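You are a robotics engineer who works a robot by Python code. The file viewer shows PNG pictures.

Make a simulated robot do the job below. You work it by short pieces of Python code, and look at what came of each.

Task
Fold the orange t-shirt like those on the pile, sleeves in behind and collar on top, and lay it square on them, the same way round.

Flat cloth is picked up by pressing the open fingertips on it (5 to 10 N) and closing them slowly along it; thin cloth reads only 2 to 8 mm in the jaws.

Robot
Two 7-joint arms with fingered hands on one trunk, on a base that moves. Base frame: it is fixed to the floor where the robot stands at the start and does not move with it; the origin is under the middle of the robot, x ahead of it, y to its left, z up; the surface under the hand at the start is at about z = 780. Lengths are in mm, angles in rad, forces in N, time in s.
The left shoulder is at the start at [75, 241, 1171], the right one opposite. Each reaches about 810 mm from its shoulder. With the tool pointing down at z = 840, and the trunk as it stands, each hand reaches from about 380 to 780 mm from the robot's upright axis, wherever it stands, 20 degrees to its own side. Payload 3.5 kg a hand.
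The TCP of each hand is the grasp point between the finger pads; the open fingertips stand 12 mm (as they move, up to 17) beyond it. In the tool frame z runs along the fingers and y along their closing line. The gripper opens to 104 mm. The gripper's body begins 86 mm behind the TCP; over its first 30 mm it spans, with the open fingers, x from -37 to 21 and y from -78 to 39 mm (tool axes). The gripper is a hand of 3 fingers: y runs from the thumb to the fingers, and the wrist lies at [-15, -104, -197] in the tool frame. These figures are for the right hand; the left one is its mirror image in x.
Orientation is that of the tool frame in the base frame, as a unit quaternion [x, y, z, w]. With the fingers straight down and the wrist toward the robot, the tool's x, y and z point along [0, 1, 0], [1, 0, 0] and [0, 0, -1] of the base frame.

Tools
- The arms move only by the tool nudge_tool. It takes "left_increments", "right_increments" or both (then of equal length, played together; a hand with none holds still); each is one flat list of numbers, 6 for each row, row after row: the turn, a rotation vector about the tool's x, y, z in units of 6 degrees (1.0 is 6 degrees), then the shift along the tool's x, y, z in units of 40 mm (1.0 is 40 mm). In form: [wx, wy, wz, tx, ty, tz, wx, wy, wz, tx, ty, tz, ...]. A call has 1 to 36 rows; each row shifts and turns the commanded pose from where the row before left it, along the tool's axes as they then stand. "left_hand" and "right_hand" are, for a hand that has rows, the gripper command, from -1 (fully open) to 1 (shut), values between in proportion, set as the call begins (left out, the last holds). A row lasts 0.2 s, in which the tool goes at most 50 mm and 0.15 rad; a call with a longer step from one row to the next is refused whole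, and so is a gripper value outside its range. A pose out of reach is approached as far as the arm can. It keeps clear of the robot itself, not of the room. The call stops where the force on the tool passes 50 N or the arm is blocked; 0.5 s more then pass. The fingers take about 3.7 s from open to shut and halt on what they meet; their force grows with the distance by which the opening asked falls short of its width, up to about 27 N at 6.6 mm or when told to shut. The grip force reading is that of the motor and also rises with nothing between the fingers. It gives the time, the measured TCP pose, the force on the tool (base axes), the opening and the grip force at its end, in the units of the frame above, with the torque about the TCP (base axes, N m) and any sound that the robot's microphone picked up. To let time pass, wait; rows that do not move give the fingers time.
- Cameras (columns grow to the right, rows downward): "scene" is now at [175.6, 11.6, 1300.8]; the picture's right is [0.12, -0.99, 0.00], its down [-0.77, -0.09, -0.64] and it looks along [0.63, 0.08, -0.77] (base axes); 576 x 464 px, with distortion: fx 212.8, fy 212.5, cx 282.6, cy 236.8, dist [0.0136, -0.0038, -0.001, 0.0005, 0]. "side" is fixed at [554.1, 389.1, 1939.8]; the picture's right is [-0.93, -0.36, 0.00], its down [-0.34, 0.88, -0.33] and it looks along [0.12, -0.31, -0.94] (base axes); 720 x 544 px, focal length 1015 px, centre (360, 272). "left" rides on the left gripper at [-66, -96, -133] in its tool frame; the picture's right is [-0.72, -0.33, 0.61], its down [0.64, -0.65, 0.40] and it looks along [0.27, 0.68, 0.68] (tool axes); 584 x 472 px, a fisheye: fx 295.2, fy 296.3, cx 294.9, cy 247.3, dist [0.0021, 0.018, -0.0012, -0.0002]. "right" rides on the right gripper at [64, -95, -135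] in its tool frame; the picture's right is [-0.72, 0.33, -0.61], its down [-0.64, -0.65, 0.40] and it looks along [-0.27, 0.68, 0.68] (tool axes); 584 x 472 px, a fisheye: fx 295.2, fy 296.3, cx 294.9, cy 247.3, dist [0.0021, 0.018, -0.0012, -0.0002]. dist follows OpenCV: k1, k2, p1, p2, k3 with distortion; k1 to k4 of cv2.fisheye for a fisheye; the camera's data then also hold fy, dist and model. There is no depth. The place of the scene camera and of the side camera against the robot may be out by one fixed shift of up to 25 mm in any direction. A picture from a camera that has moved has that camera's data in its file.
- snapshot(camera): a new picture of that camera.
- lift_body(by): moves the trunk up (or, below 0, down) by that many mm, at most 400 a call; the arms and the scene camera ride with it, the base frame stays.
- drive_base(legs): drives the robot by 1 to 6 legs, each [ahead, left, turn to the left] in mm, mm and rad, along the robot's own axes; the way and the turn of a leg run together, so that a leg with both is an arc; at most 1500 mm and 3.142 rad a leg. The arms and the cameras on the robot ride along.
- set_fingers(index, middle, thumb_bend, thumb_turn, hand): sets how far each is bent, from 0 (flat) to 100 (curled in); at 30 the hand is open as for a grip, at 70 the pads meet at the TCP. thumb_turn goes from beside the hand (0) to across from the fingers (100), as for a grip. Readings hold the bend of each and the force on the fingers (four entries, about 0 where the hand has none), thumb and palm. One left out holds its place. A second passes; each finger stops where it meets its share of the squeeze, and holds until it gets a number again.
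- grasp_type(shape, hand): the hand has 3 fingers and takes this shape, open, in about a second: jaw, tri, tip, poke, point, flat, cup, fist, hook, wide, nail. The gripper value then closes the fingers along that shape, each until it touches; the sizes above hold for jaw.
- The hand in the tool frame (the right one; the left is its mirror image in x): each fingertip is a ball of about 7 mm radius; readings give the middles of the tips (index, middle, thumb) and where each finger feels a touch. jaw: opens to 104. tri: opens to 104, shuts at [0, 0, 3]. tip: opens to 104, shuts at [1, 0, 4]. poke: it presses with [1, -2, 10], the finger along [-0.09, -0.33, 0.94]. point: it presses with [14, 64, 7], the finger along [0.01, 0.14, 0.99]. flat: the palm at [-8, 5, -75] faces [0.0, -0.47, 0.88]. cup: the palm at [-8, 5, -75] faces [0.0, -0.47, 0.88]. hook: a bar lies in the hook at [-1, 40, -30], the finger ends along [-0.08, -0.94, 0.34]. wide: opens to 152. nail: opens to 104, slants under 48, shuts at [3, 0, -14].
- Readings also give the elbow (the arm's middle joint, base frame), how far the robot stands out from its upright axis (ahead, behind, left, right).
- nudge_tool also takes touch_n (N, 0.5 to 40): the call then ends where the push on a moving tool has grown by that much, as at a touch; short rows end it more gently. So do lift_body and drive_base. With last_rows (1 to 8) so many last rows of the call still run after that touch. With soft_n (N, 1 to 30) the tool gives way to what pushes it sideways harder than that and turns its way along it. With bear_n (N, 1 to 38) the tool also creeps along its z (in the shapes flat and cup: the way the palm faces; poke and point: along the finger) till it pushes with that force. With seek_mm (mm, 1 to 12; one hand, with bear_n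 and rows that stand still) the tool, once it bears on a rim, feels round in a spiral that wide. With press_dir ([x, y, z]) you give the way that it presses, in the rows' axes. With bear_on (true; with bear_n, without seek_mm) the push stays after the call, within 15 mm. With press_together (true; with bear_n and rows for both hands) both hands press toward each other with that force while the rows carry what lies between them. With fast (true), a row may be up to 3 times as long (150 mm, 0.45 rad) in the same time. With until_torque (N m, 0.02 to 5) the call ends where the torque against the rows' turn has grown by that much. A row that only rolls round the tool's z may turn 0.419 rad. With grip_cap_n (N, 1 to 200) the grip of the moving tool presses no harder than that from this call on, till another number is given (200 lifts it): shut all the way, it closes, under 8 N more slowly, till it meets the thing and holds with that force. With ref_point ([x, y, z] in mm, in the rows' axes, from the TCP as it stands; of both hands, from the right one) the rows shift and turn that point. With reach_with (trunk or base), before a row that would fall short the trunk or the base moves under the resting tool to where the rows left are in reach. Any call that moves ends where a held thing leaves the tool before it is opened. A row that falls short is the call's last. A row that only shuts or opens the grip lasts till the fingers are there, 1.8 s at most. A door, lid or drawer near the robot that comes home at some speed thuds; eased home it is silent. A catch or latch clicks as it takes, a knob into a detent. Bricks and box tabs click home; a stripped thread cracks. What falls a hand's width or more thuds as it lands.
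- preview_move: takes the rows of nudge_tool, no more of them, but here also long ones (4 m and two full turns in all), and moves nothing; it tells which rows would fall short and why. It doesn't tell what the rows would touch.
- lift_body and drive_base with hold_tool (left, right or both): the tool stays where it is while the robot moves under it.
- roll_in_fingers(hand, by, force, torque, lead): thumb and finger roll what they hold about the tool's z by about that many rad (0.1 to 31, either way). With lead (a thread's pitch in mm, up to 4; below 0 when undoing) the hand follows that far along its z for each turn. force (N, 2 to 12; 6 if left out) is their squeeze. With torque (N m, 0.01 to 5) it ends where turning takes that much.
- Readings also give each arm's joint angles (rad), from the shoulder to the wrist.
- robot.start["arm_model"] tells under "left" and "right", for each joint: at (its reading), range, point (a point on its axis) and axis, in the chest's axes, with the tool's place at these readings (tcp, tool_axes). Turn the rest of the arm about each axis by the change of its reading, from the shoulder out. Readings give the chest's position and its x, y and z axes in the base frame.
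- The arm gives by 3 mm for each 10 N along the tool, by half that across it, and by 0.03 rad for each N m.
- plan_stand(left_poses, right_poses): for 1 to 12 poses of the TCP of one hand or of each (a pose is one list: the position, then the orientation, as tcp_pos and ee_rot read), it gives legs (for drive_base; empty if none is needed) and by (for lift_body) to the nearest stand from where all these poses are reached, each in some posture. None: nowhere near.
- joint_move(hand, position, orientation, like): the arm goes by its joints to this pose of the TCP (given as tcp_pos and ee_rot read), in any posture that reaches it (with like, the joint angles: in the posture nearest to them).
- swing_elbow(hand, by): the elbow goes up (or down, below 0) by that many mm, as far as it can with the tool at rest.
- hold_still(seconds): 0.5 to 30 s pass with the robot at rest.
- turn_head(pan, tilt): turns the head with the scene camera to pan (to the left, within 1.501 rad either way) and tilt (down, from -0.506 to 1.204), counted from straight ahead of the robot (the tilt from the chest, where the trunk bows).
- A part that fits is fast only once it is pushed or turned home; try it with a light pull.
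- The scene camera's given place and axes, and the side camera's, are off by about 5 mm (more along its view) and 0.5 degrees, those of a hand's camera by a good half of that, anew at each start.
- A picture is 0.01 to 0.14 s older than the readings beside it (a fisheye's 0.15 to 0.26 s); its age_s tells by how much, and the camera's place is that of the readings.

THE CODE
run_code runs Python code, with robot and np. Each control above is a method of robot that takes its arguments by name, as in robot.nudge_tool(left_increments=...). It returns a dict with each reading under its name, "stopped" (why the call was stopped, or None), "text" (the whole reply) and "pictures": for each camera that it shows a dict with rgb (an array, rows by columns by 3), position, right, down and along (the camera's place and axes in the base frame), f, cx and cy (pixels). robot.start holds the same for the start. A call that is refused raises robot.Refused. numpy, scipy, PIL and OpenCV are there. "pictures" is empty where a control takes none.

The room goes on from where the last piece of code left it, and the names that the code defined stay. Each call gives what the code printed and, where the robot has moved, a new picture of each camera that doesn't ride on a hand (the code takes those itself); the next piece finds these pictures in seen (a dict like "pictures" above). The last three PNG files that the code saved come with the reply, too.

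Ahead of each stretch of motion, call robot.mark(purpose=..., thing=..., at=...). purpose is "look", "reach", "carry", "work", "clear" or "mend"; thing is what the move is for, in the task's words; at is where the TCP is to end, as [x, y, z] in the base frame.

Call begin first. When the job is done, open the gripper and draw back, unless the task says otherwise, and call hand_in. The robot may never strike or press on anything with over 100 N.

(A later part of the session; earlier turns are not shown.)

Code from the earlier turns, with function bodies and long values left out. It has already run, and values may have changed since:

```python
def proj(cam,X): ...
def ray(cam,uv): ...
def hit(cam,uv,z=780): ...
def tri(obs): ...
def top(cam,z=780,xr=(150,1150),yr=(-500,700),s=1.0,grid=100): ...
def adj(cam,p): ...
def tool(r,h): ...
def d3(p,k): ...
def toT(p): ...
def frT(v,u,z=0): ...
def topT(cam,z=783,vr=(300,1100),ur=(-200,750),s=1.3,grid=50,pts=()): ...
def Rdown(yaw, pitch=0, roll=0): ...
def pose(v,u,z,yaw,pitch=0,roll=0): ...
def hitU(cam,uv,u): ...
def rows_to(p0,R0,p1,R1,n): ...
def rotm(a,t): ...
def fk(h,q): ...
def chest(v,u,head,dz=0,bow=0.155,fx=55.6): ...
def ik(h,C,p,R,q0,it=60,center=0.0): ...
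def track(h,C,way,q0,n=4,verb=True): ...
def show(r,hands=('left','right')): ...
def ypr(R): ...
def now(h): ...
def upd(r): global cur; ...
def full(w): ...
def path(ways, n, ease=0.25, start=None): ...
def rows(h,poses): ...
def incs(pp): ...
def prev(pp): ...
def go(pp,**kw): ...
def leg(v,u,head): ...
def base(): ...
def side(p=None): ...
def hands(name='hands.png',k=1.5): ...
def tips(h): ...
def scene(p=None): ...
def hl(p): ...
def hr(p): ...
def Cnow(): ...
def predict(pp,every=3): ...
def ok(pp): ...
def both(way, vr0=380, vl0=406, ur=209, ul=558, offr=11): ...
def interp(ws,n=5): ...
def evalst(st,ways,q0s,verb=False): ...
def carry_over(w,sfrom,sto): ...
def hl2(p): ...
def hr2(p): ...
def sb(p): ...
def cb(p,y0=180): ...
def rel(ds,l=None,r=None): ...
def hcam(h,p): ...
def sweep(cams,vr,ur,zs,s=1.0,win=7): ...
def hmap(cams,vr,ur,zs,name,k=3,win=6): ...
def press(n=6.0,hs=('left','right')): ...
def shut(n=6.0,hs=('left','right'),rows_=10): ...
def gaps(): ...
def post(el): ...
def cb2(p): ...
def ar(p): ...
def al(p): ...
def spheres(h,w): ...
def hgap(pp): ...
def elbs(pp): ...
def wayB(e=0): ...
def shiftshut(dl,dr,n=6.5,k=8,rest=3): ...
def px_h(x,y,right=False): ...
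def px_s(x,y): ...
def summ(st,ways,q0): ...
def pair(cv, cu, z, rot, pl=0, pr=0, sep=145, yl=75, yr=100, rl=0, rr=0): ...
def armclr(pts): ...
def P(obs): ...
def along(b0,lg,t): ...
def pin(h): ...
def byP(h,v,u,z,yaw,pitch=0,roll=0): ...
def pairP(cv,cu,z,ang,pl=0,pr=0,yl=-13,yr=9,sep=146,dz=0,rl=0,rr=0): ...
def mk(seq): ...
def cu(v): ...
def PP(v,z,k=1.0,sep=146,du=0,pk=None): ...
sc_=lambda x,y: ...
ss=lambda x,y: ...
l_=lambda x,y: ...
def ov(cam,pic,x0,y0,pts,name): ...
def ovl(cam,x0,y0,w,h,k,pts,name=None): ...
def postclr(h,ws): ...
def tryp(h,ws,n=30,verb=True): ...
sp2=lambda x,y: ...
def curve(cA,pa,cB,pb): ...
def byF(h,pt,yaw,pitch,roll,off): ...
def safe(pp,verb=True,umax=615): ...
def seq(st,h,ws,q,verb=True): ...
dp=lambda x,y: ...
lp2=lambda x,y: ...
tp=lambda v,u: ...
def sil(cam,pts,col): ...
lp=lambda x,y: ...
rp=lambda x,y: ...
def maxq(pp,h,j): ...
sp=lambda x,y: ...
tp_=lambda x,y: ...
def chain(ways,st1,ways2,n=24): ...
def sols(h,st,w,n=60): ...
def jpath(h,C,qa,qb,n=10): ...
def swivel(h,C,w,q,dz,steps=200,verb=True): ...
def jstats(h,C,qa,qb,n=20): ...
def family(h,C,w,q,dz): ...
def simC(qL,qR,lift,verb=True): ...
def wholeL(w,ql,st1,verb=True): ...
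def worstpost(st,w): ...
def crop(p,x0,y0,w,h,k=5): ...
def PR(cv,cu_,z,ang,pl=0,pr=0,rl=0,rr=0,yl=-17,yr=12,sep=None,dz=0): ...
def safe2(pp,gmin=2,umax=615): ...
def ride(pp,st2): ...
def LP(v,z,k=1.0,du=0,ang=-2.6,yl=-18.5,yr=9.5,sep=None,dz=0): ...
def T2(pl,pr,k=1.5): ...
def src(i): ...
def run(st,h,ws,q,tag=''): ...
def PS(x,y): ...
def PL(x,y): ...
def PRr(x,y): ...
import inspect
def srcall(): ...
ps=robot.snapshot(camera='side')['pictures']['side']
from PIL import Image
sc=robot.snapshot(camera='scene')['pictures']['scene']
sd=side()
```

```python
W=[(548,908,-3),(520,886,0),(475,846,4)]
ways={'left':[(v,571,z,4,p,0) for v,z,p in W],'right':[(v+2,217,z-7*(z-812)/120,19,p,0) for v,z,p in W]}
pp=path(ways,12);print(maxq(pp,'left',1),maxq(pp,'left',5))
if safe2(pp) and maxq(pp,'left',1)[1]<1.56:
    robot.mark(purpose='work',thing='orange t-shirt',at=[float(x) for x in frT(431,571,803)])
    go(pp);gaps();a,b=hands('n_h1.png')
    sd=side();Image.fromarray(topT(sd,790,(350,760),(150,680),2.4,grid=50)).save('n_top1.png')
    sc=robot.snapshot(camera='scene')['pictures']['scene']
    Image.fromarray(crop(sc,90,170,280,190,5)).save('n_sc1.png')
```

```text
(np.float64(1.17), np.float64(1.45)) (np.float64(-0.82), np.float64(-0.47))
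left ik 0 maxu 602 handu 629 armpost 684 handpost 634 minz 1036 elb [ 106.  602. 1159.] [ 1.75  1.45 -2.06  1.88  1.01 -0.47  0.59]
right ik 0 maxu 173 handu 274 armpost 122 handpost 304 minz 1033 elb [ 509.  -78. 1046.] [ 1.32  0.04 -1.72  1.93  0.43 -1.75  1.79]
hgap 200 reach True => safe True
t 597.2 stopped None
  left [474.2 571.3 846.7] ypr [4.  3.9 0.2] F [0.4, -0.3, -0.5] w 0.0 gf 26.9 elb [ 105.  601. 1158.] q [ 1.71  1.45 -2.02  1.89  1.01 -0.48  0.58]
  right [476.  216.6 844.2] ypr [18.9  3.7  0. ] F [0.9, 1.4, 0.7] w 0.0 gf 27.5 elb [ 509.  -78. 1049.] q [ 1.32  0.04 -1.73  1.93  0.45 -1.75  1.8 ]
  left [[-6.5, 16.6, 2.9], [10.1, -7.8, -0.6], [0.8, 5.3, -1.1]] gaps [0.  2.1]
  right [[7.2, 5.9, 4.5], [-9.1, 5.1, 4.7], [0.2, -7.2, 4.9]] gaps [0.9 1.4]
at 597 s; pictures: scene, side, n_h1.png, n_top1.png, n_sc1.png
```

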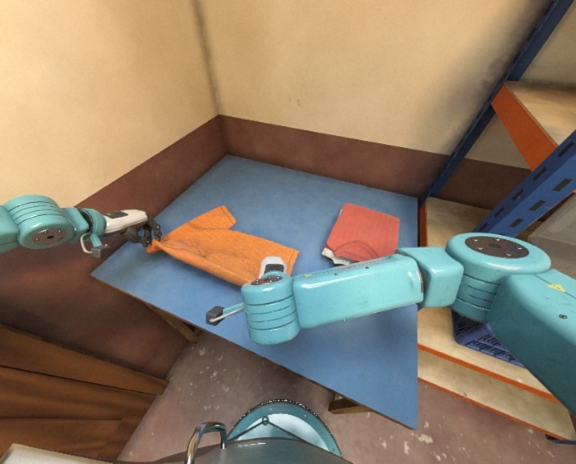

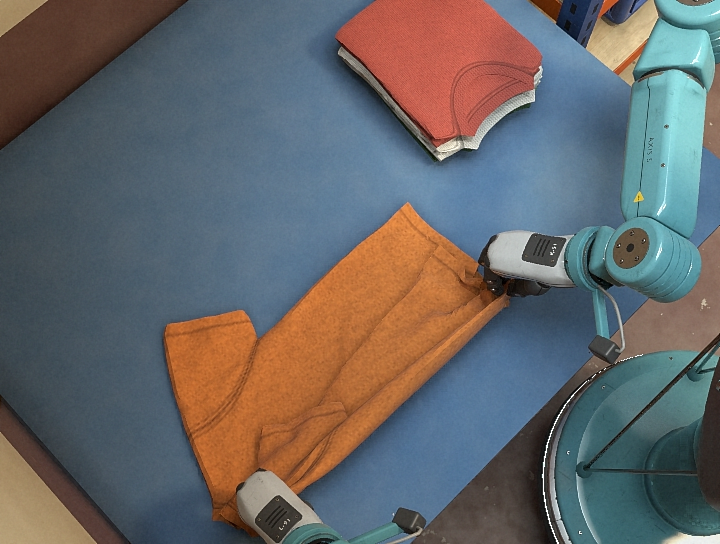

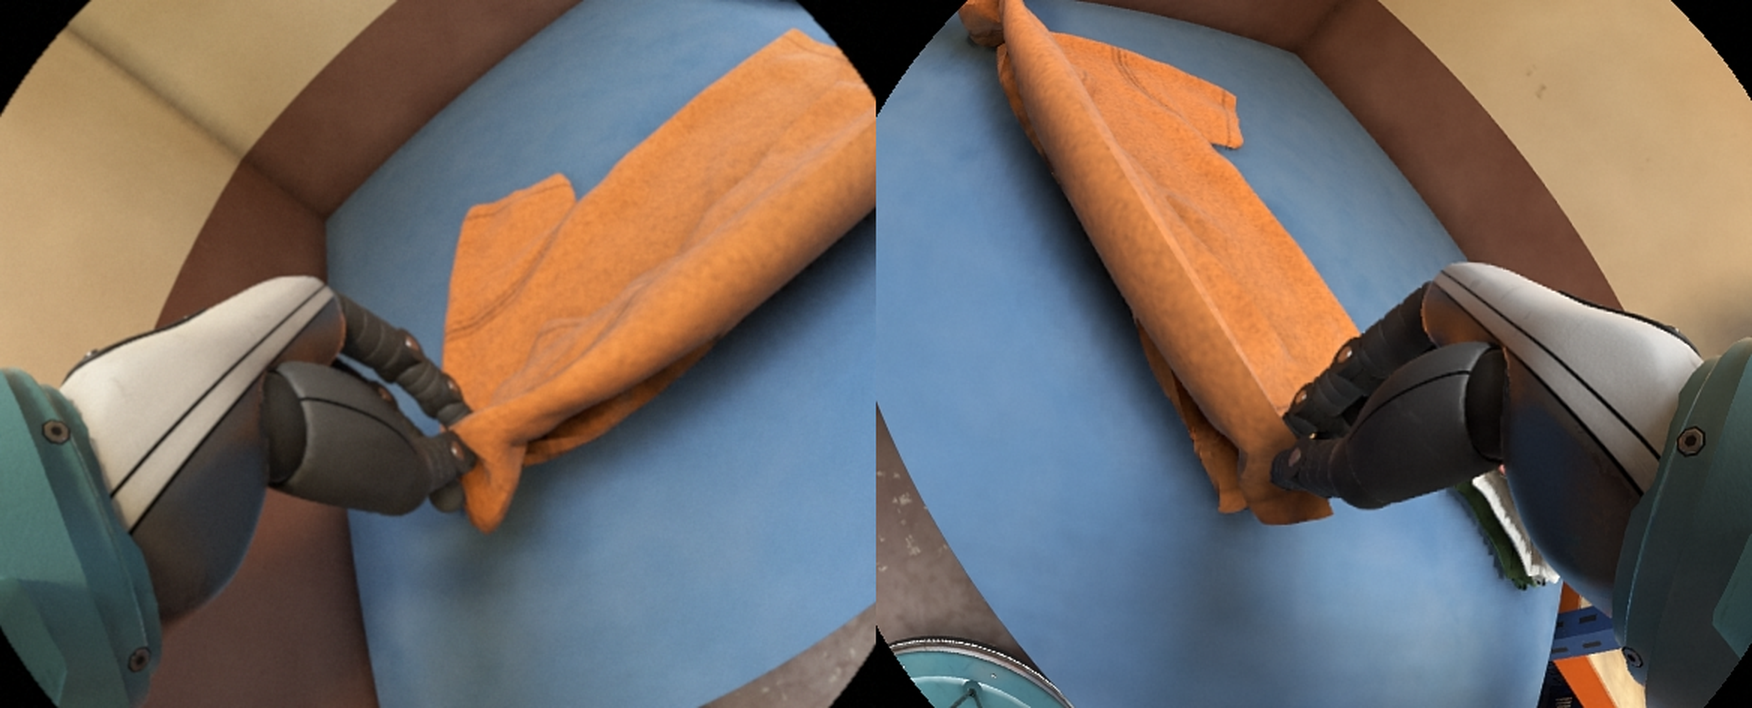

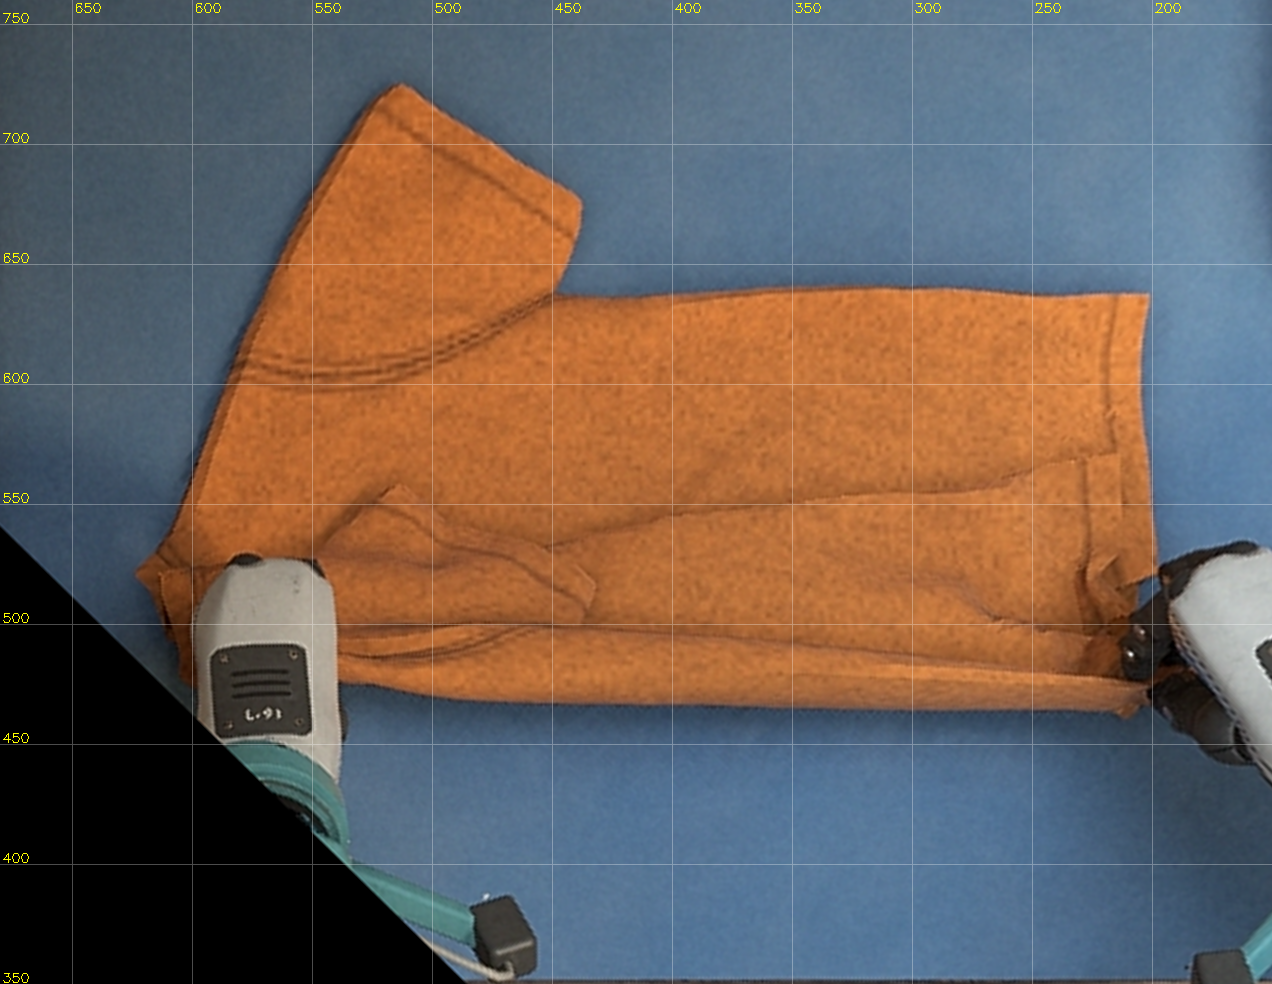

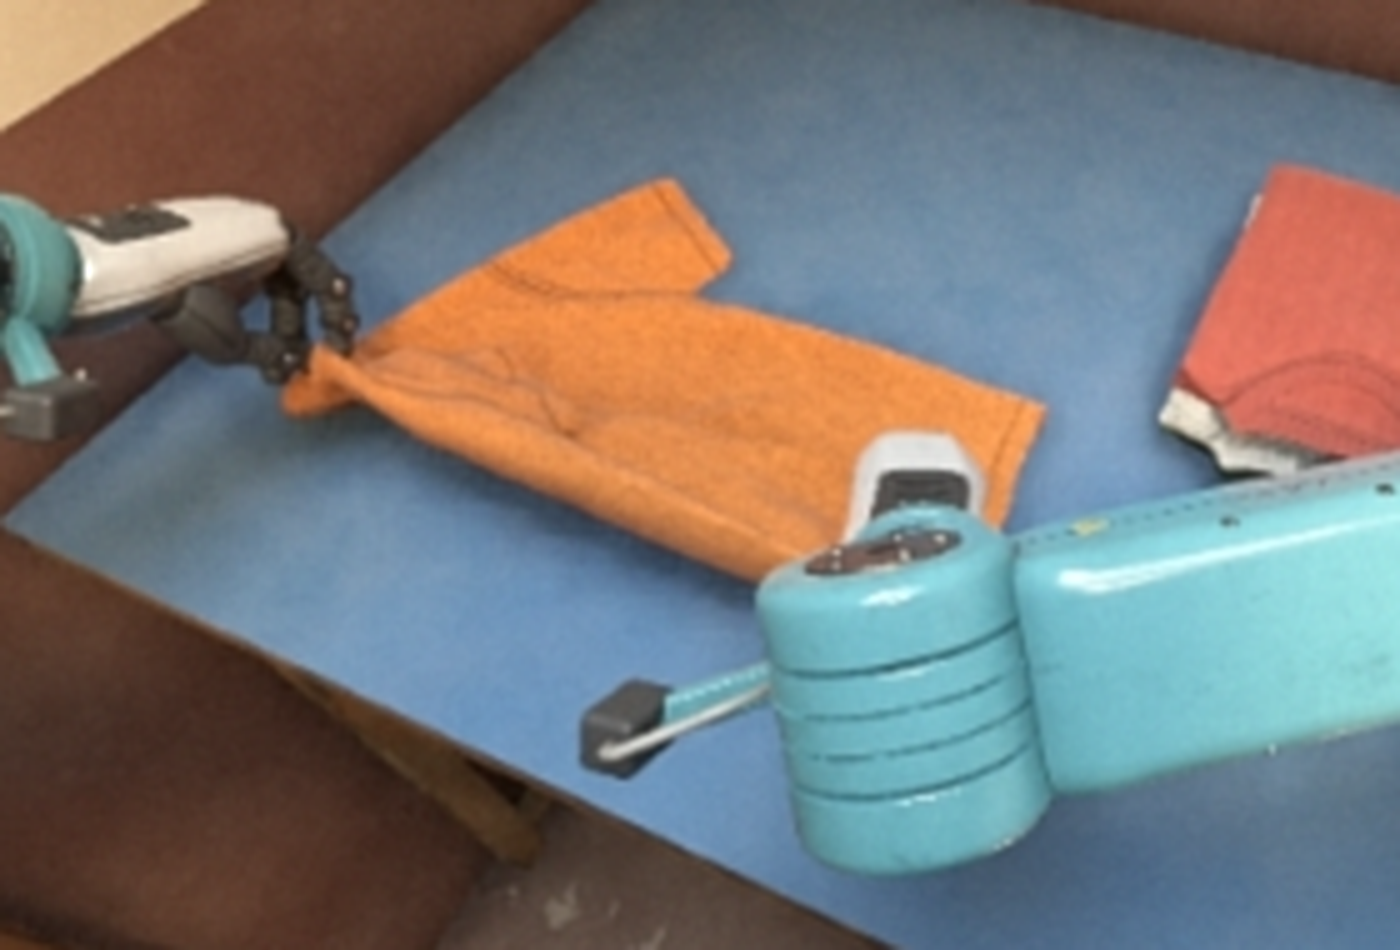

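```python
W=[(445,850,2),(405,850,-2)]
ways={'left':[(v,571,z,4,p,0) for v,z,p in W],'right':[(v+3,217,z-2,21,p,0) for v,z,p in W]}
pp=path(ways,9);print(maxq(pp,'left',1),maxq(pp,'left',5))
if safe2(pp) and maxq(pp,'left',1)[1]<1.56:
    go(pp);gaps();a,b=hands('n_h2.png')
    sd=side();Image.fromarray(topT(sd,790,(350,760),(150,680),2.4,grid=50)).save('n_top2.png')
    sc=robot.snapshot(camera='scene')['pictures']['scene']
    Image.fromarray(crop(sc,90,170,280,190,5)).save('n_sc2.png')
```

```text
(np.float64(1.46), np.float64(1.64)) (np.float64(-0.61), np.float64(-0.48))
left ik 0 maxu 601 handu 629 armpost 684 handpost 670 minz 1037 elb [  49.  593. 1159.] [ 1.74  1.64 -2.01  2.03  1.14 -0.61  0.39]
right ik 0 maxu 168 handu 268 armpost 153 handpost 355 minz 1035 elb [ 494.  -53. 1036.] [ 1.27 -0.05 -1.71  2.    0.52 -1.86  1.84]
hgap 206 reach True => safe True
at 597 s; pictures: scene, side
```

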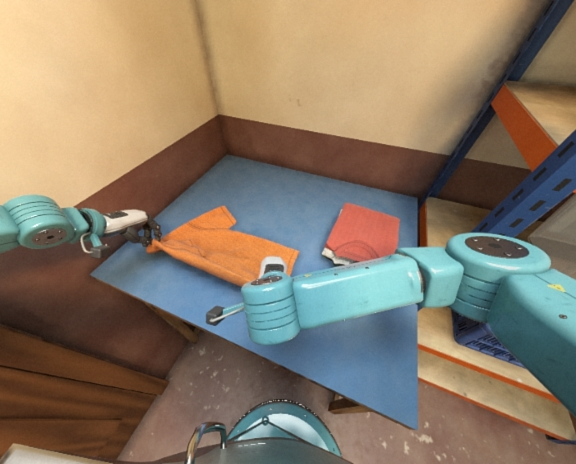

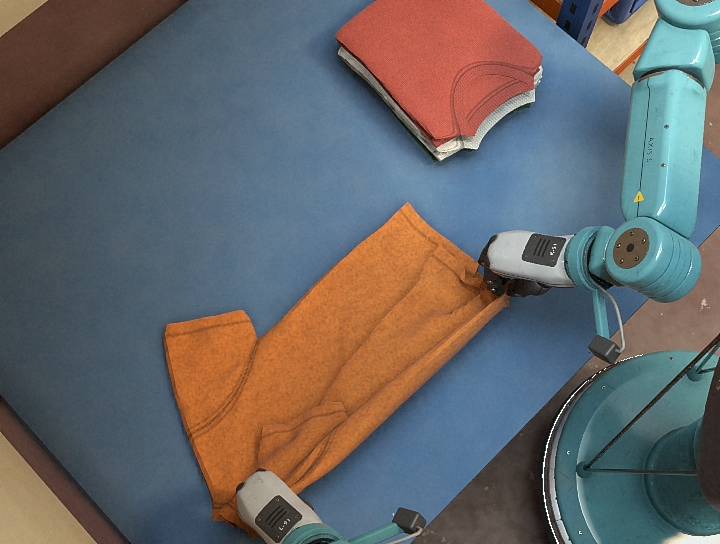

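```python
W=[(445,850,-7),(405,850,-17)]
ways={'left':[(v,571,z,4,p,0) for v,z,p in W],'right':[(v+3,217,z-2,22,p,0) for v,z,p in W]}
pp=path(ways,9);print(maxq(pp,'left',1),maxq(pp,'left',5))
if safe2(pp) and maxq(pp,'left',1)[1]<1.56:
    go(pp);gaps();a,b=hands('n_h2.png')
    sd=side();Image.fromarray(topT(sd,790,(350,760),(150,680),2.4,grid=50)).save('n_top2.png')
    sc=robot.snapshot(camera='scene')['pictures']['scene']
    Image.fromarray(crop(sc,90,170,280,190,5)).save('n_sc2.png')
```

```text
(np.float64(1.45), np.float64(1.47)) (np.float64(-0.9), np.float64(-0.5))
left ik 0 maxu 602 handu 633 armpost 684 handpost 669 minz 1039 elb [  99.  601. 1164.] [ 1.81  1.47 -2.01  1.9   1.35 -0.9   0.3 ]
right ik 0 maxu 187 handu 281 armpost 151 handpost 354 minz 1037 elb [ 500.  -62. 1041.] [ 1.28 -0.02 -1.57  1.88  0.79 -1.76  1.69]
hgap 196 reach True => safe True
t 599.6 stopped None
  left [405.8 570.7 850.6] ypr [  3.8 -16.8  -0.5] F [-1.0, -1.2, -0.5] w 0.0 gf 27.1 elb [  98.  601. 1162.] q [ 1.79  1.48 -1.98  1.9   1.36 -0.9   0.29]
  right [408.3 216.7 847.8] ypr [ 22.2 -16.8   0.1] F [0.2, 0.1, 0.6] w 0.0 gf 27.4 elb [ 501.  -62. 1040.] q [ 1.28 -0.02 -1.58  1.89  0.79 -1.76  1.69]
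  left [[-6.5, 16.6, 2.9], [10.1, -7.8, -0.6], [-0.6, 5.0, -1.1]] gaps [-0.4  2.7]
  right [[7.2, 5.9, 4.5], [-9.1, 5.1, 4.7], [0.2, -7.2, 4.9]] gaps [0.9 1.4]
at 600 s; pictures: scene, side, n_h2.png, n_top2.png, n_sc2.png
```

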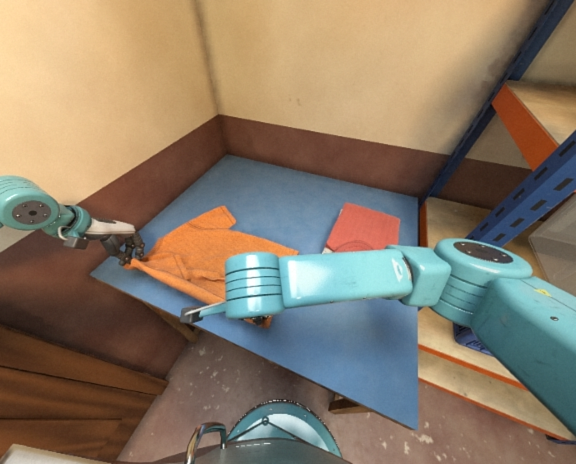

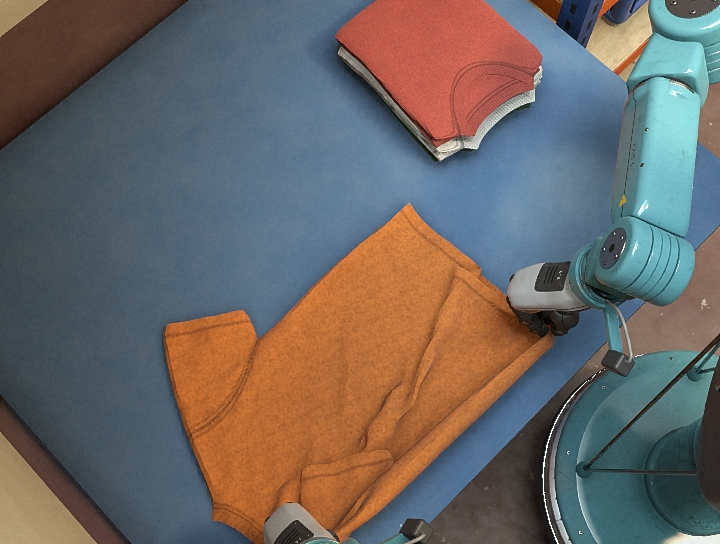

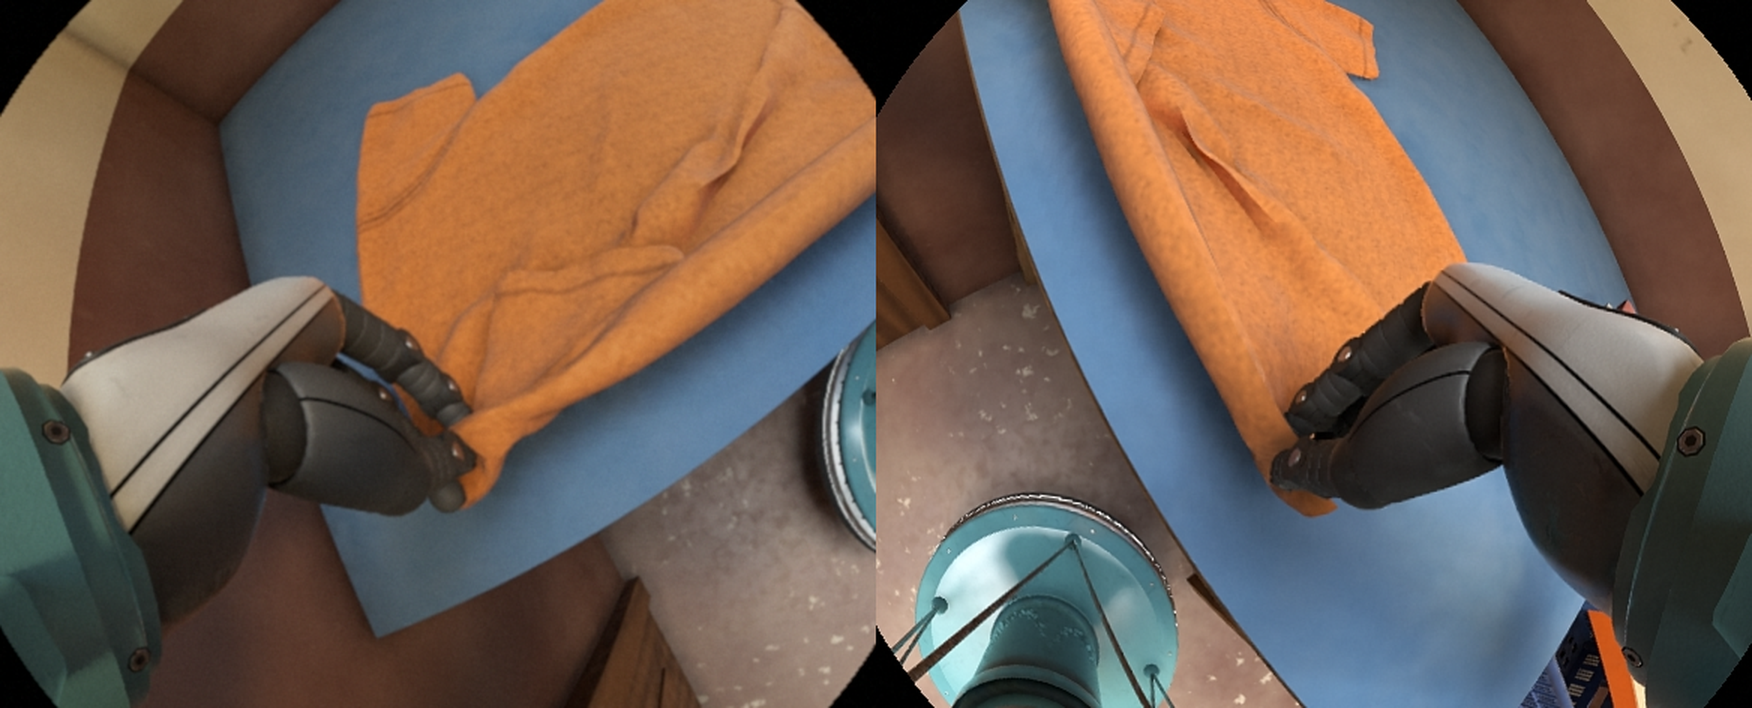

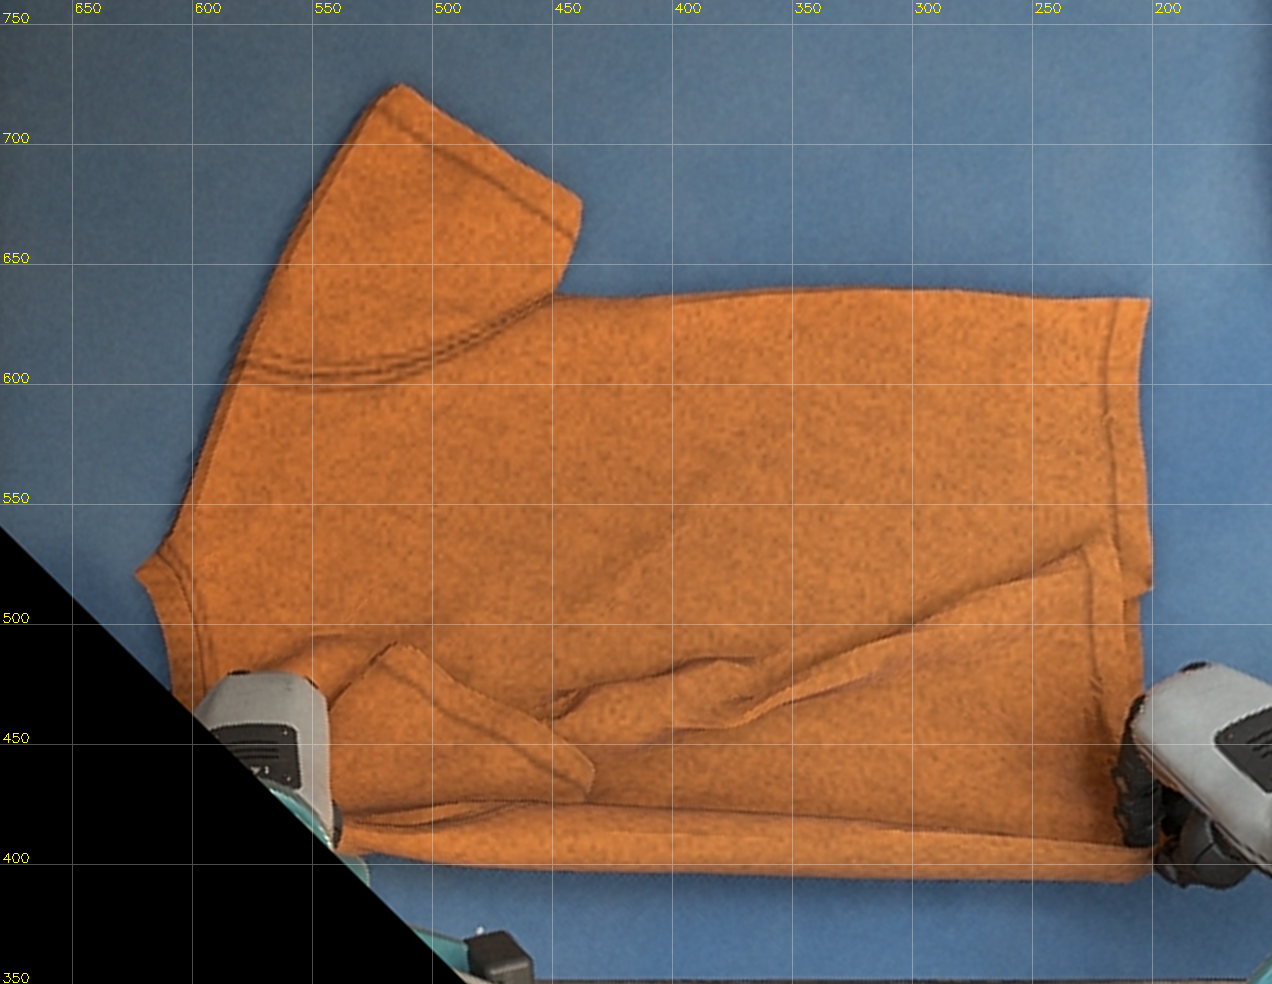

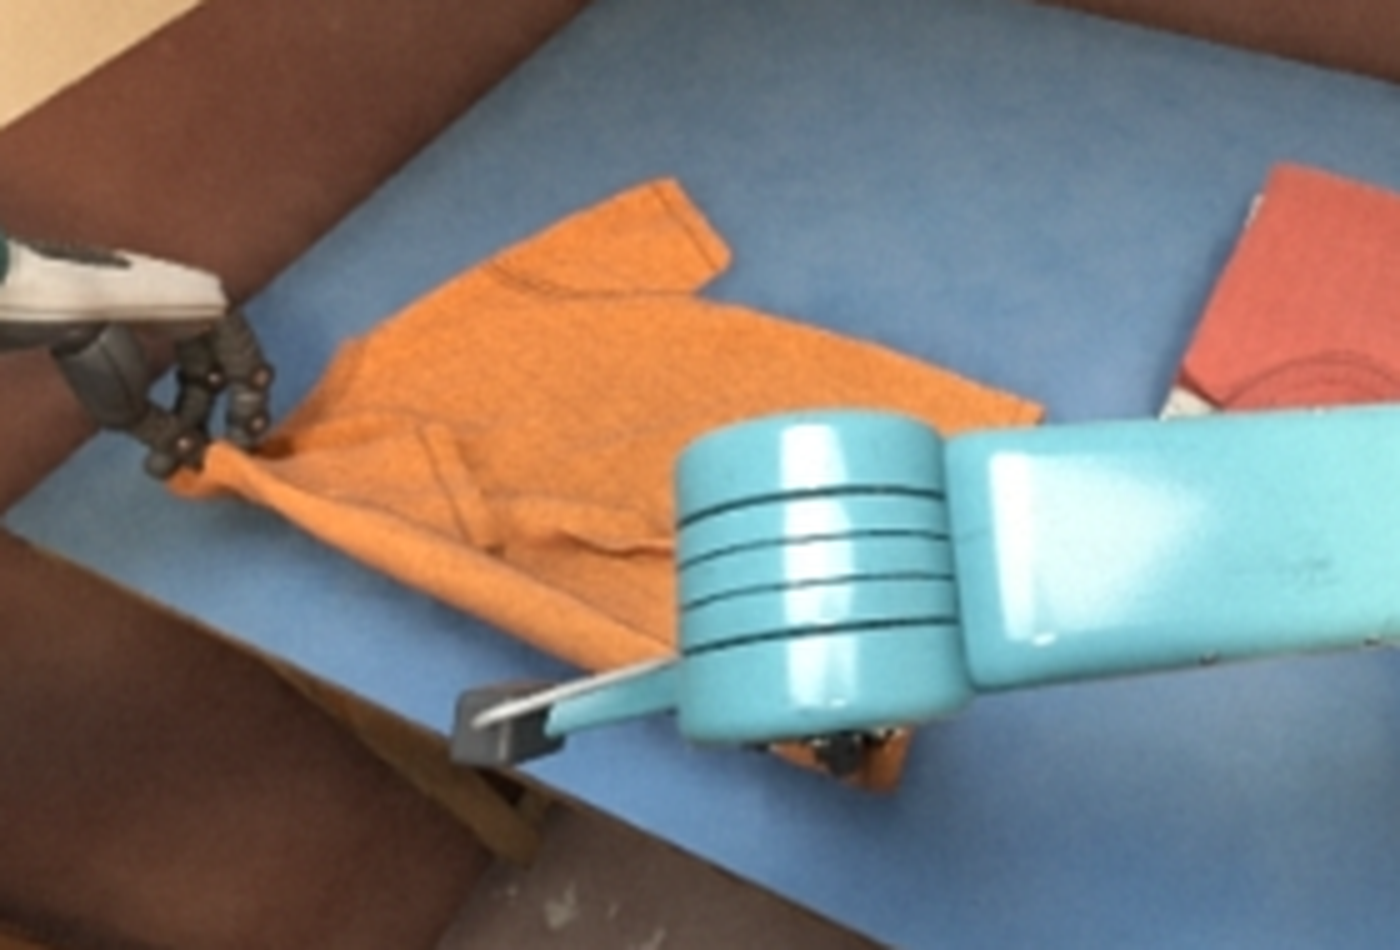

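```python
ways={'left':[(388,571,856,4,-22,0)],'right':[(368,217,868,25,-20,0)]}
pp=path(ways,7);print(maxq(pp,'left',1),maxq(pp,'left',5))
if safe2(pp) and maxq(pp,'left',1)[1]<1.56:
    go(pp);gaps();a,b=hands('n_h3.png')
    sd=side();Image.fromarray(topT(sd,790,(350,760),(150,680),2.4,grid=50)).save('n_top3.png')
    sc=robot.snapshot(camera='scene')['pictures']['scene']
    Image.fromarray(crop(sc,90,170,280,190,5)).save('n_sc3.png')
```

```text
(np.float64(1.48), np.float64(1.48)) (np.float64(-1.02), np.float64(-0.91))
left ik 0 maxu 601 handu 634 armpost 684 handpost 679 minz 1070 elb [  98.  601. 1163.] [ 1.81  1.48 -1.97  1.9   1.4  -1.02  0.27]
right ik 0 maxu 190 handu 281 armpost 168 handpost 375 minz 1040 elb [ 493.  -43. 1042.] [ 1.28 -0.08 -1.54  1.93  0.87 -1.84  1.72]
hgap 198 reach True => safe True
t 601.5 stopped None
  left [387.9 571.7 855.8] ypr [  4.1 -22.1   0.3] F [-1.2, -1.7, -0.5] w 0.0 gf 27.1 elb [  99.  602. 1164.] q [ 1.8   1.48 -1.96  1.9   1.39 -1.02  0.28]
  right [368.5 217.9 867.6] ypr [ 24.9 -19.9  -0.3] F [1.0, 0.8, -0.1] w 0.0 gf 26.7 elb [ 499.  -41. 1056.] q [ 1.33 -0.09 -1.58  1.92  0.91 -1.79  1.75]
  left [[-6.5, 16.6, 2.9], [10.1, -7.8, -0.6], [-0.6, 5.0, -1.1]] gaps [-0.4  2.7]
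  right [[7.2, 5.9, 4.5], [-9.1, 5.1, 4.7], [0.2, -7.2, 4.9]] gaps [0.9 1.4]
at 602 s; pictures: scene, side, n_h3.png, n_top3.png, n_sc3.png
```

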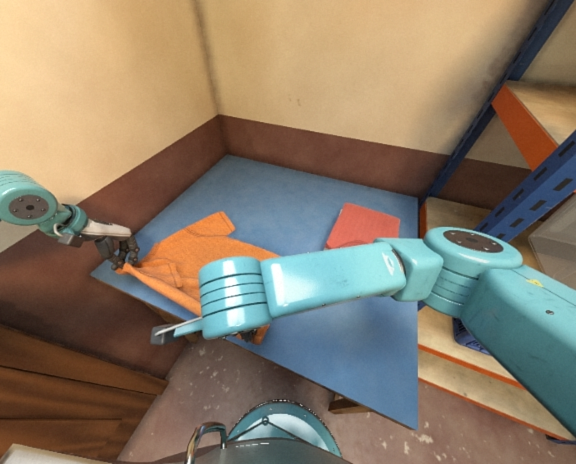

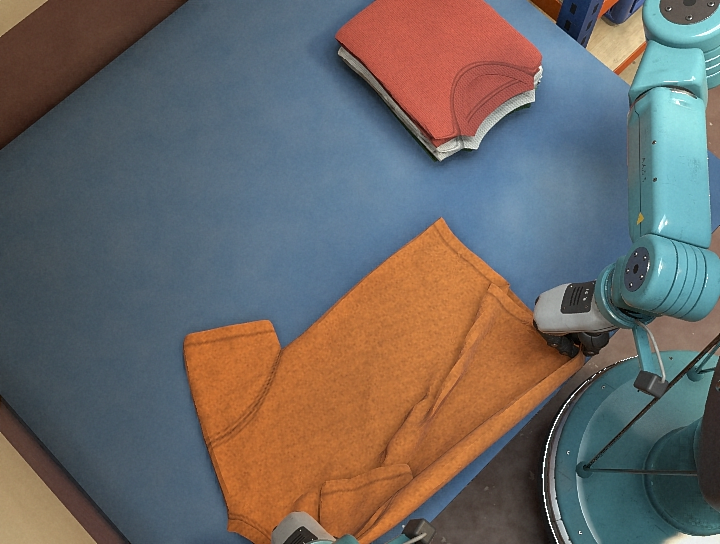

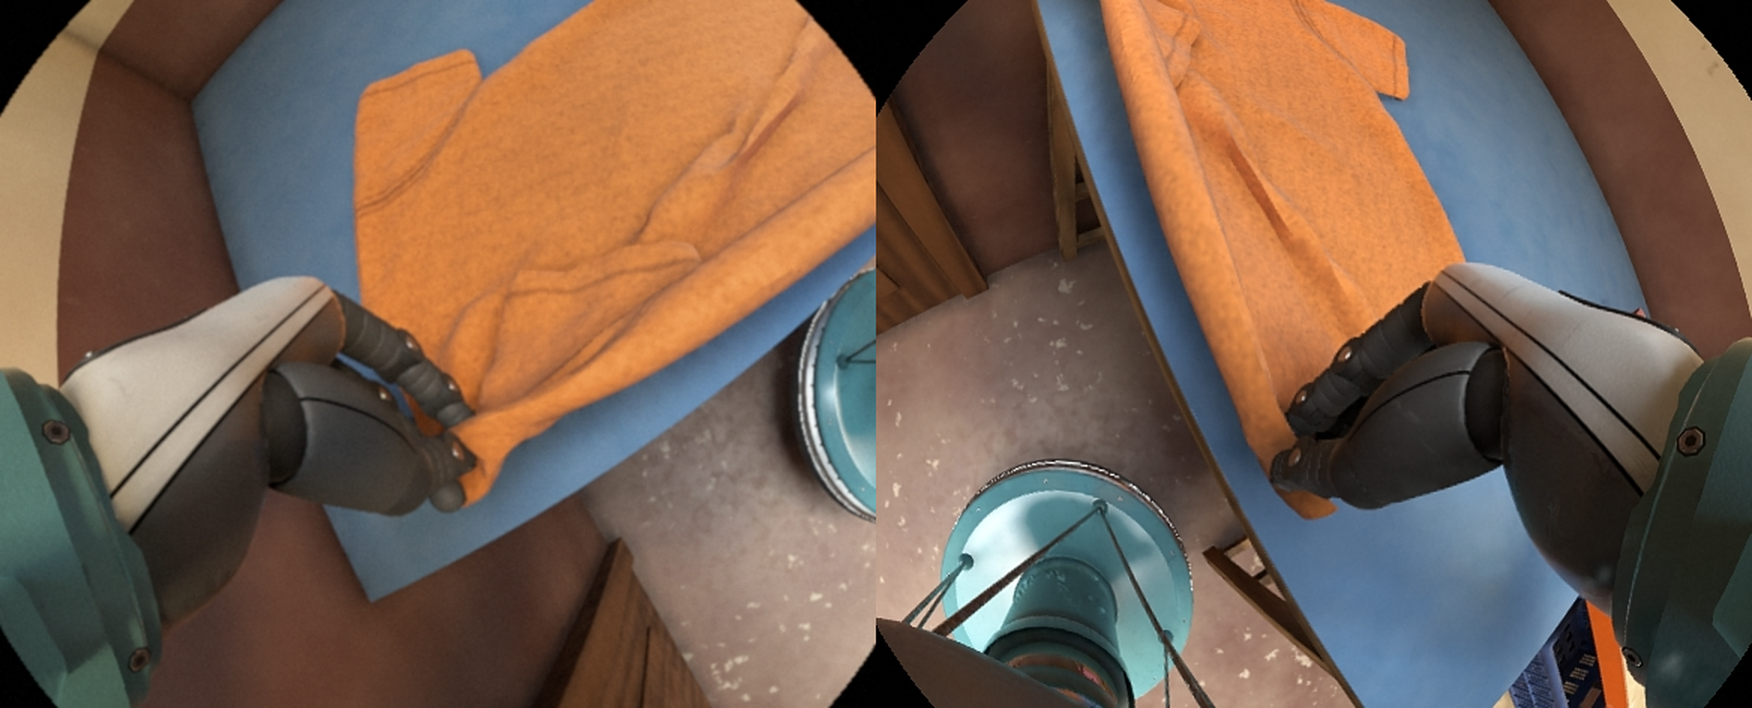

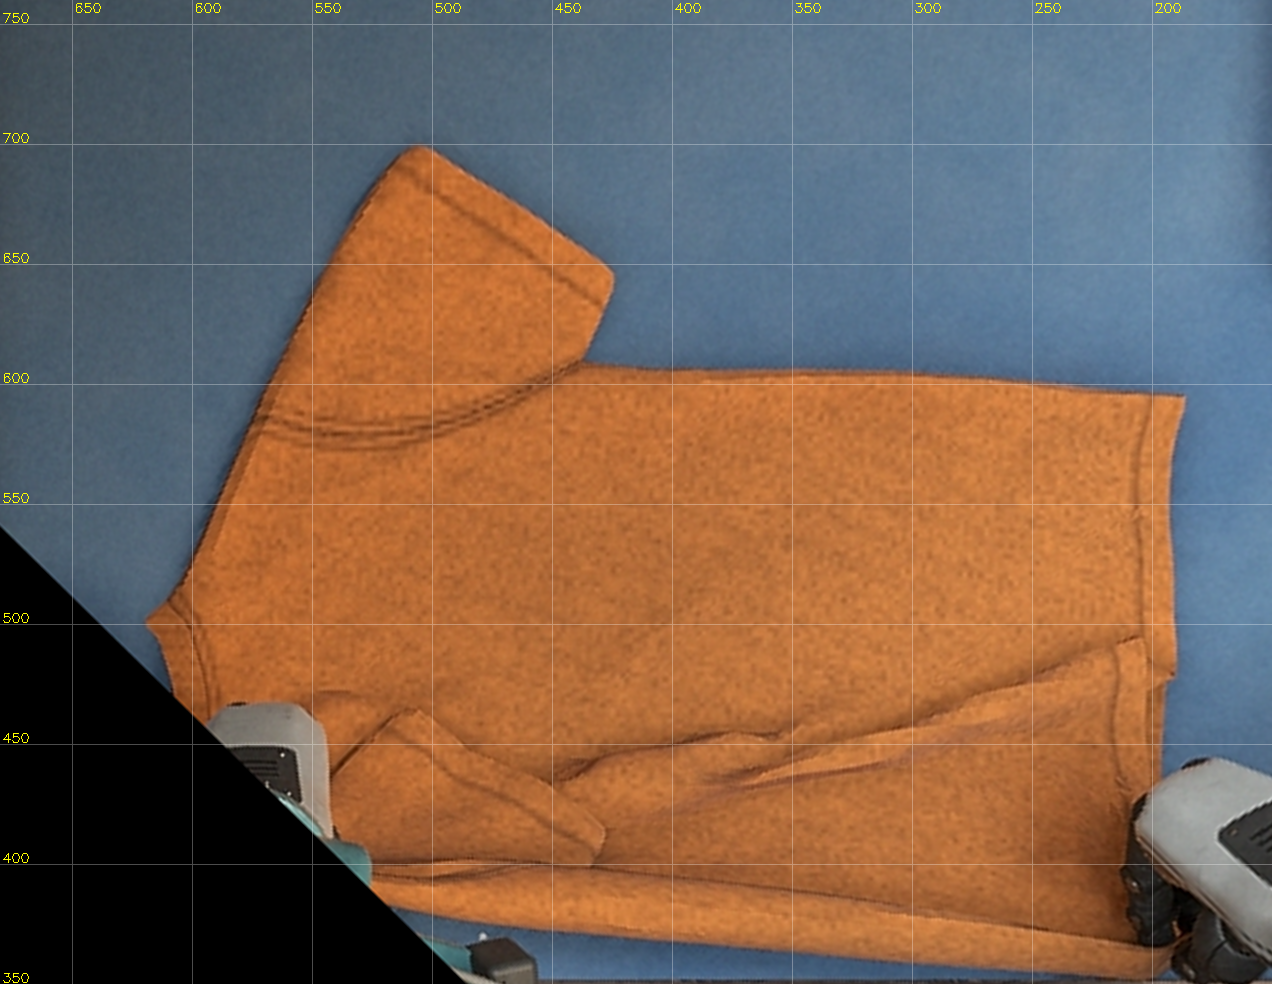

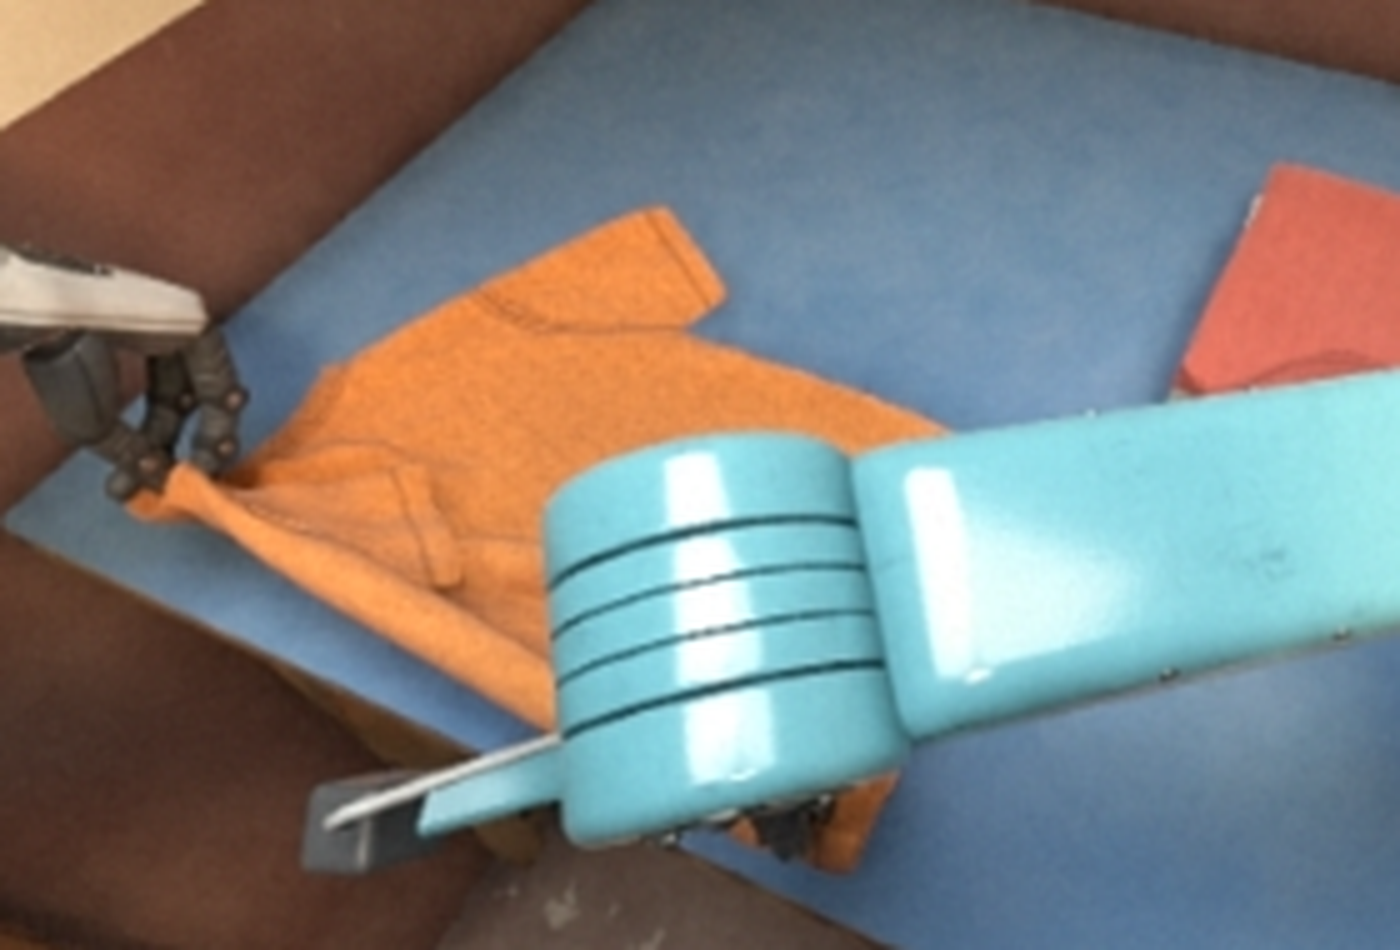

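```python
ways={'left':[(377,569,838,4,-26,0),(384,569,824,4,-27,0),(398,569,812,4,-27,0)],'right':[(392,215,840,24,-20,0),(404,214,825,23,-23,0),(420,213,812,22,-26,0)]}
pp=path(ways,10);print(maxq(pp,'left',1),maxq(pp,'left',5))
if safe2(pp) and maxq(pp,'left',1)[1]<1.56:
    robot.mark(purpose='work',thing='orange t-shirt',at=[float(x) for x in frT(408,569,804)])
    go(pp);gaps();a,b=hands('n_h4.png')
    sd=side();Image.fromarray(topT(sd,790,(330,720),(150,680),2.4,grid=50)).save('n_top4.png')
    sc=robot.snapshot(camera='scene')['pictures']['scene']
    Image.fromarray(crop(sc,90,190,240,170,6)).save('n_sc4.png')
```

```text
(np.float64(1.33), np.float64(1.48)) (np.float64(-1.03), np.float64(-0.96))
left ik 0 maxu 602 handu 634 armpost 684 handpost 669 minz 1035 elb [ 142.  602. 1157.] [ 1.72  1.33 -2.02  1.75  1.43 -0.96  0.28]
right ik 0 maxu 196 handu 288 armpost 161 handpost 355 minz 1035 elb [ 503.  -71. 1039.] [ 1.28  0.01 -1.6   1.72  0.93 -1.61  1.58]
hgap 189 reach True => safe True
t 604.1 stopped None
  left [397.9 568.7 811.6] ypr [  3.9 -26.9  -0.1] F [-2.2, -0.7, -0.2] w 0.0 gf 27.2 elb [ 144.  602. 1162.] q [ 1.77  1.32 -2.09  1.75  1.44 -0.93  0.28]
  right [419.7 212.4 811.8] ypr [ 21.8 -26.2  -0.1] F [0.0, 1.4, 0.6] w 0.0 gf 27.1 elb [ 501.  -72. 1037.] q [ 1.26  0.01 -1.59  1.71  0.92 -1.61  1.57]
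  left [[-6.5, 16.6, 2.9], [10.1, -7.8, -0.6], [-0.6, 5.0, -1.1]] gaps [-0.4  2.7]
  right [[7.2, 5.9, 4.5], [-9.1, 5.1, 4.7], [0.2, -7.2, 4.9]] gaps [0.9 1.4]
at 604 s; pictures: scene, side, n_h4.png, n_top4.png, n_sc4.png
```

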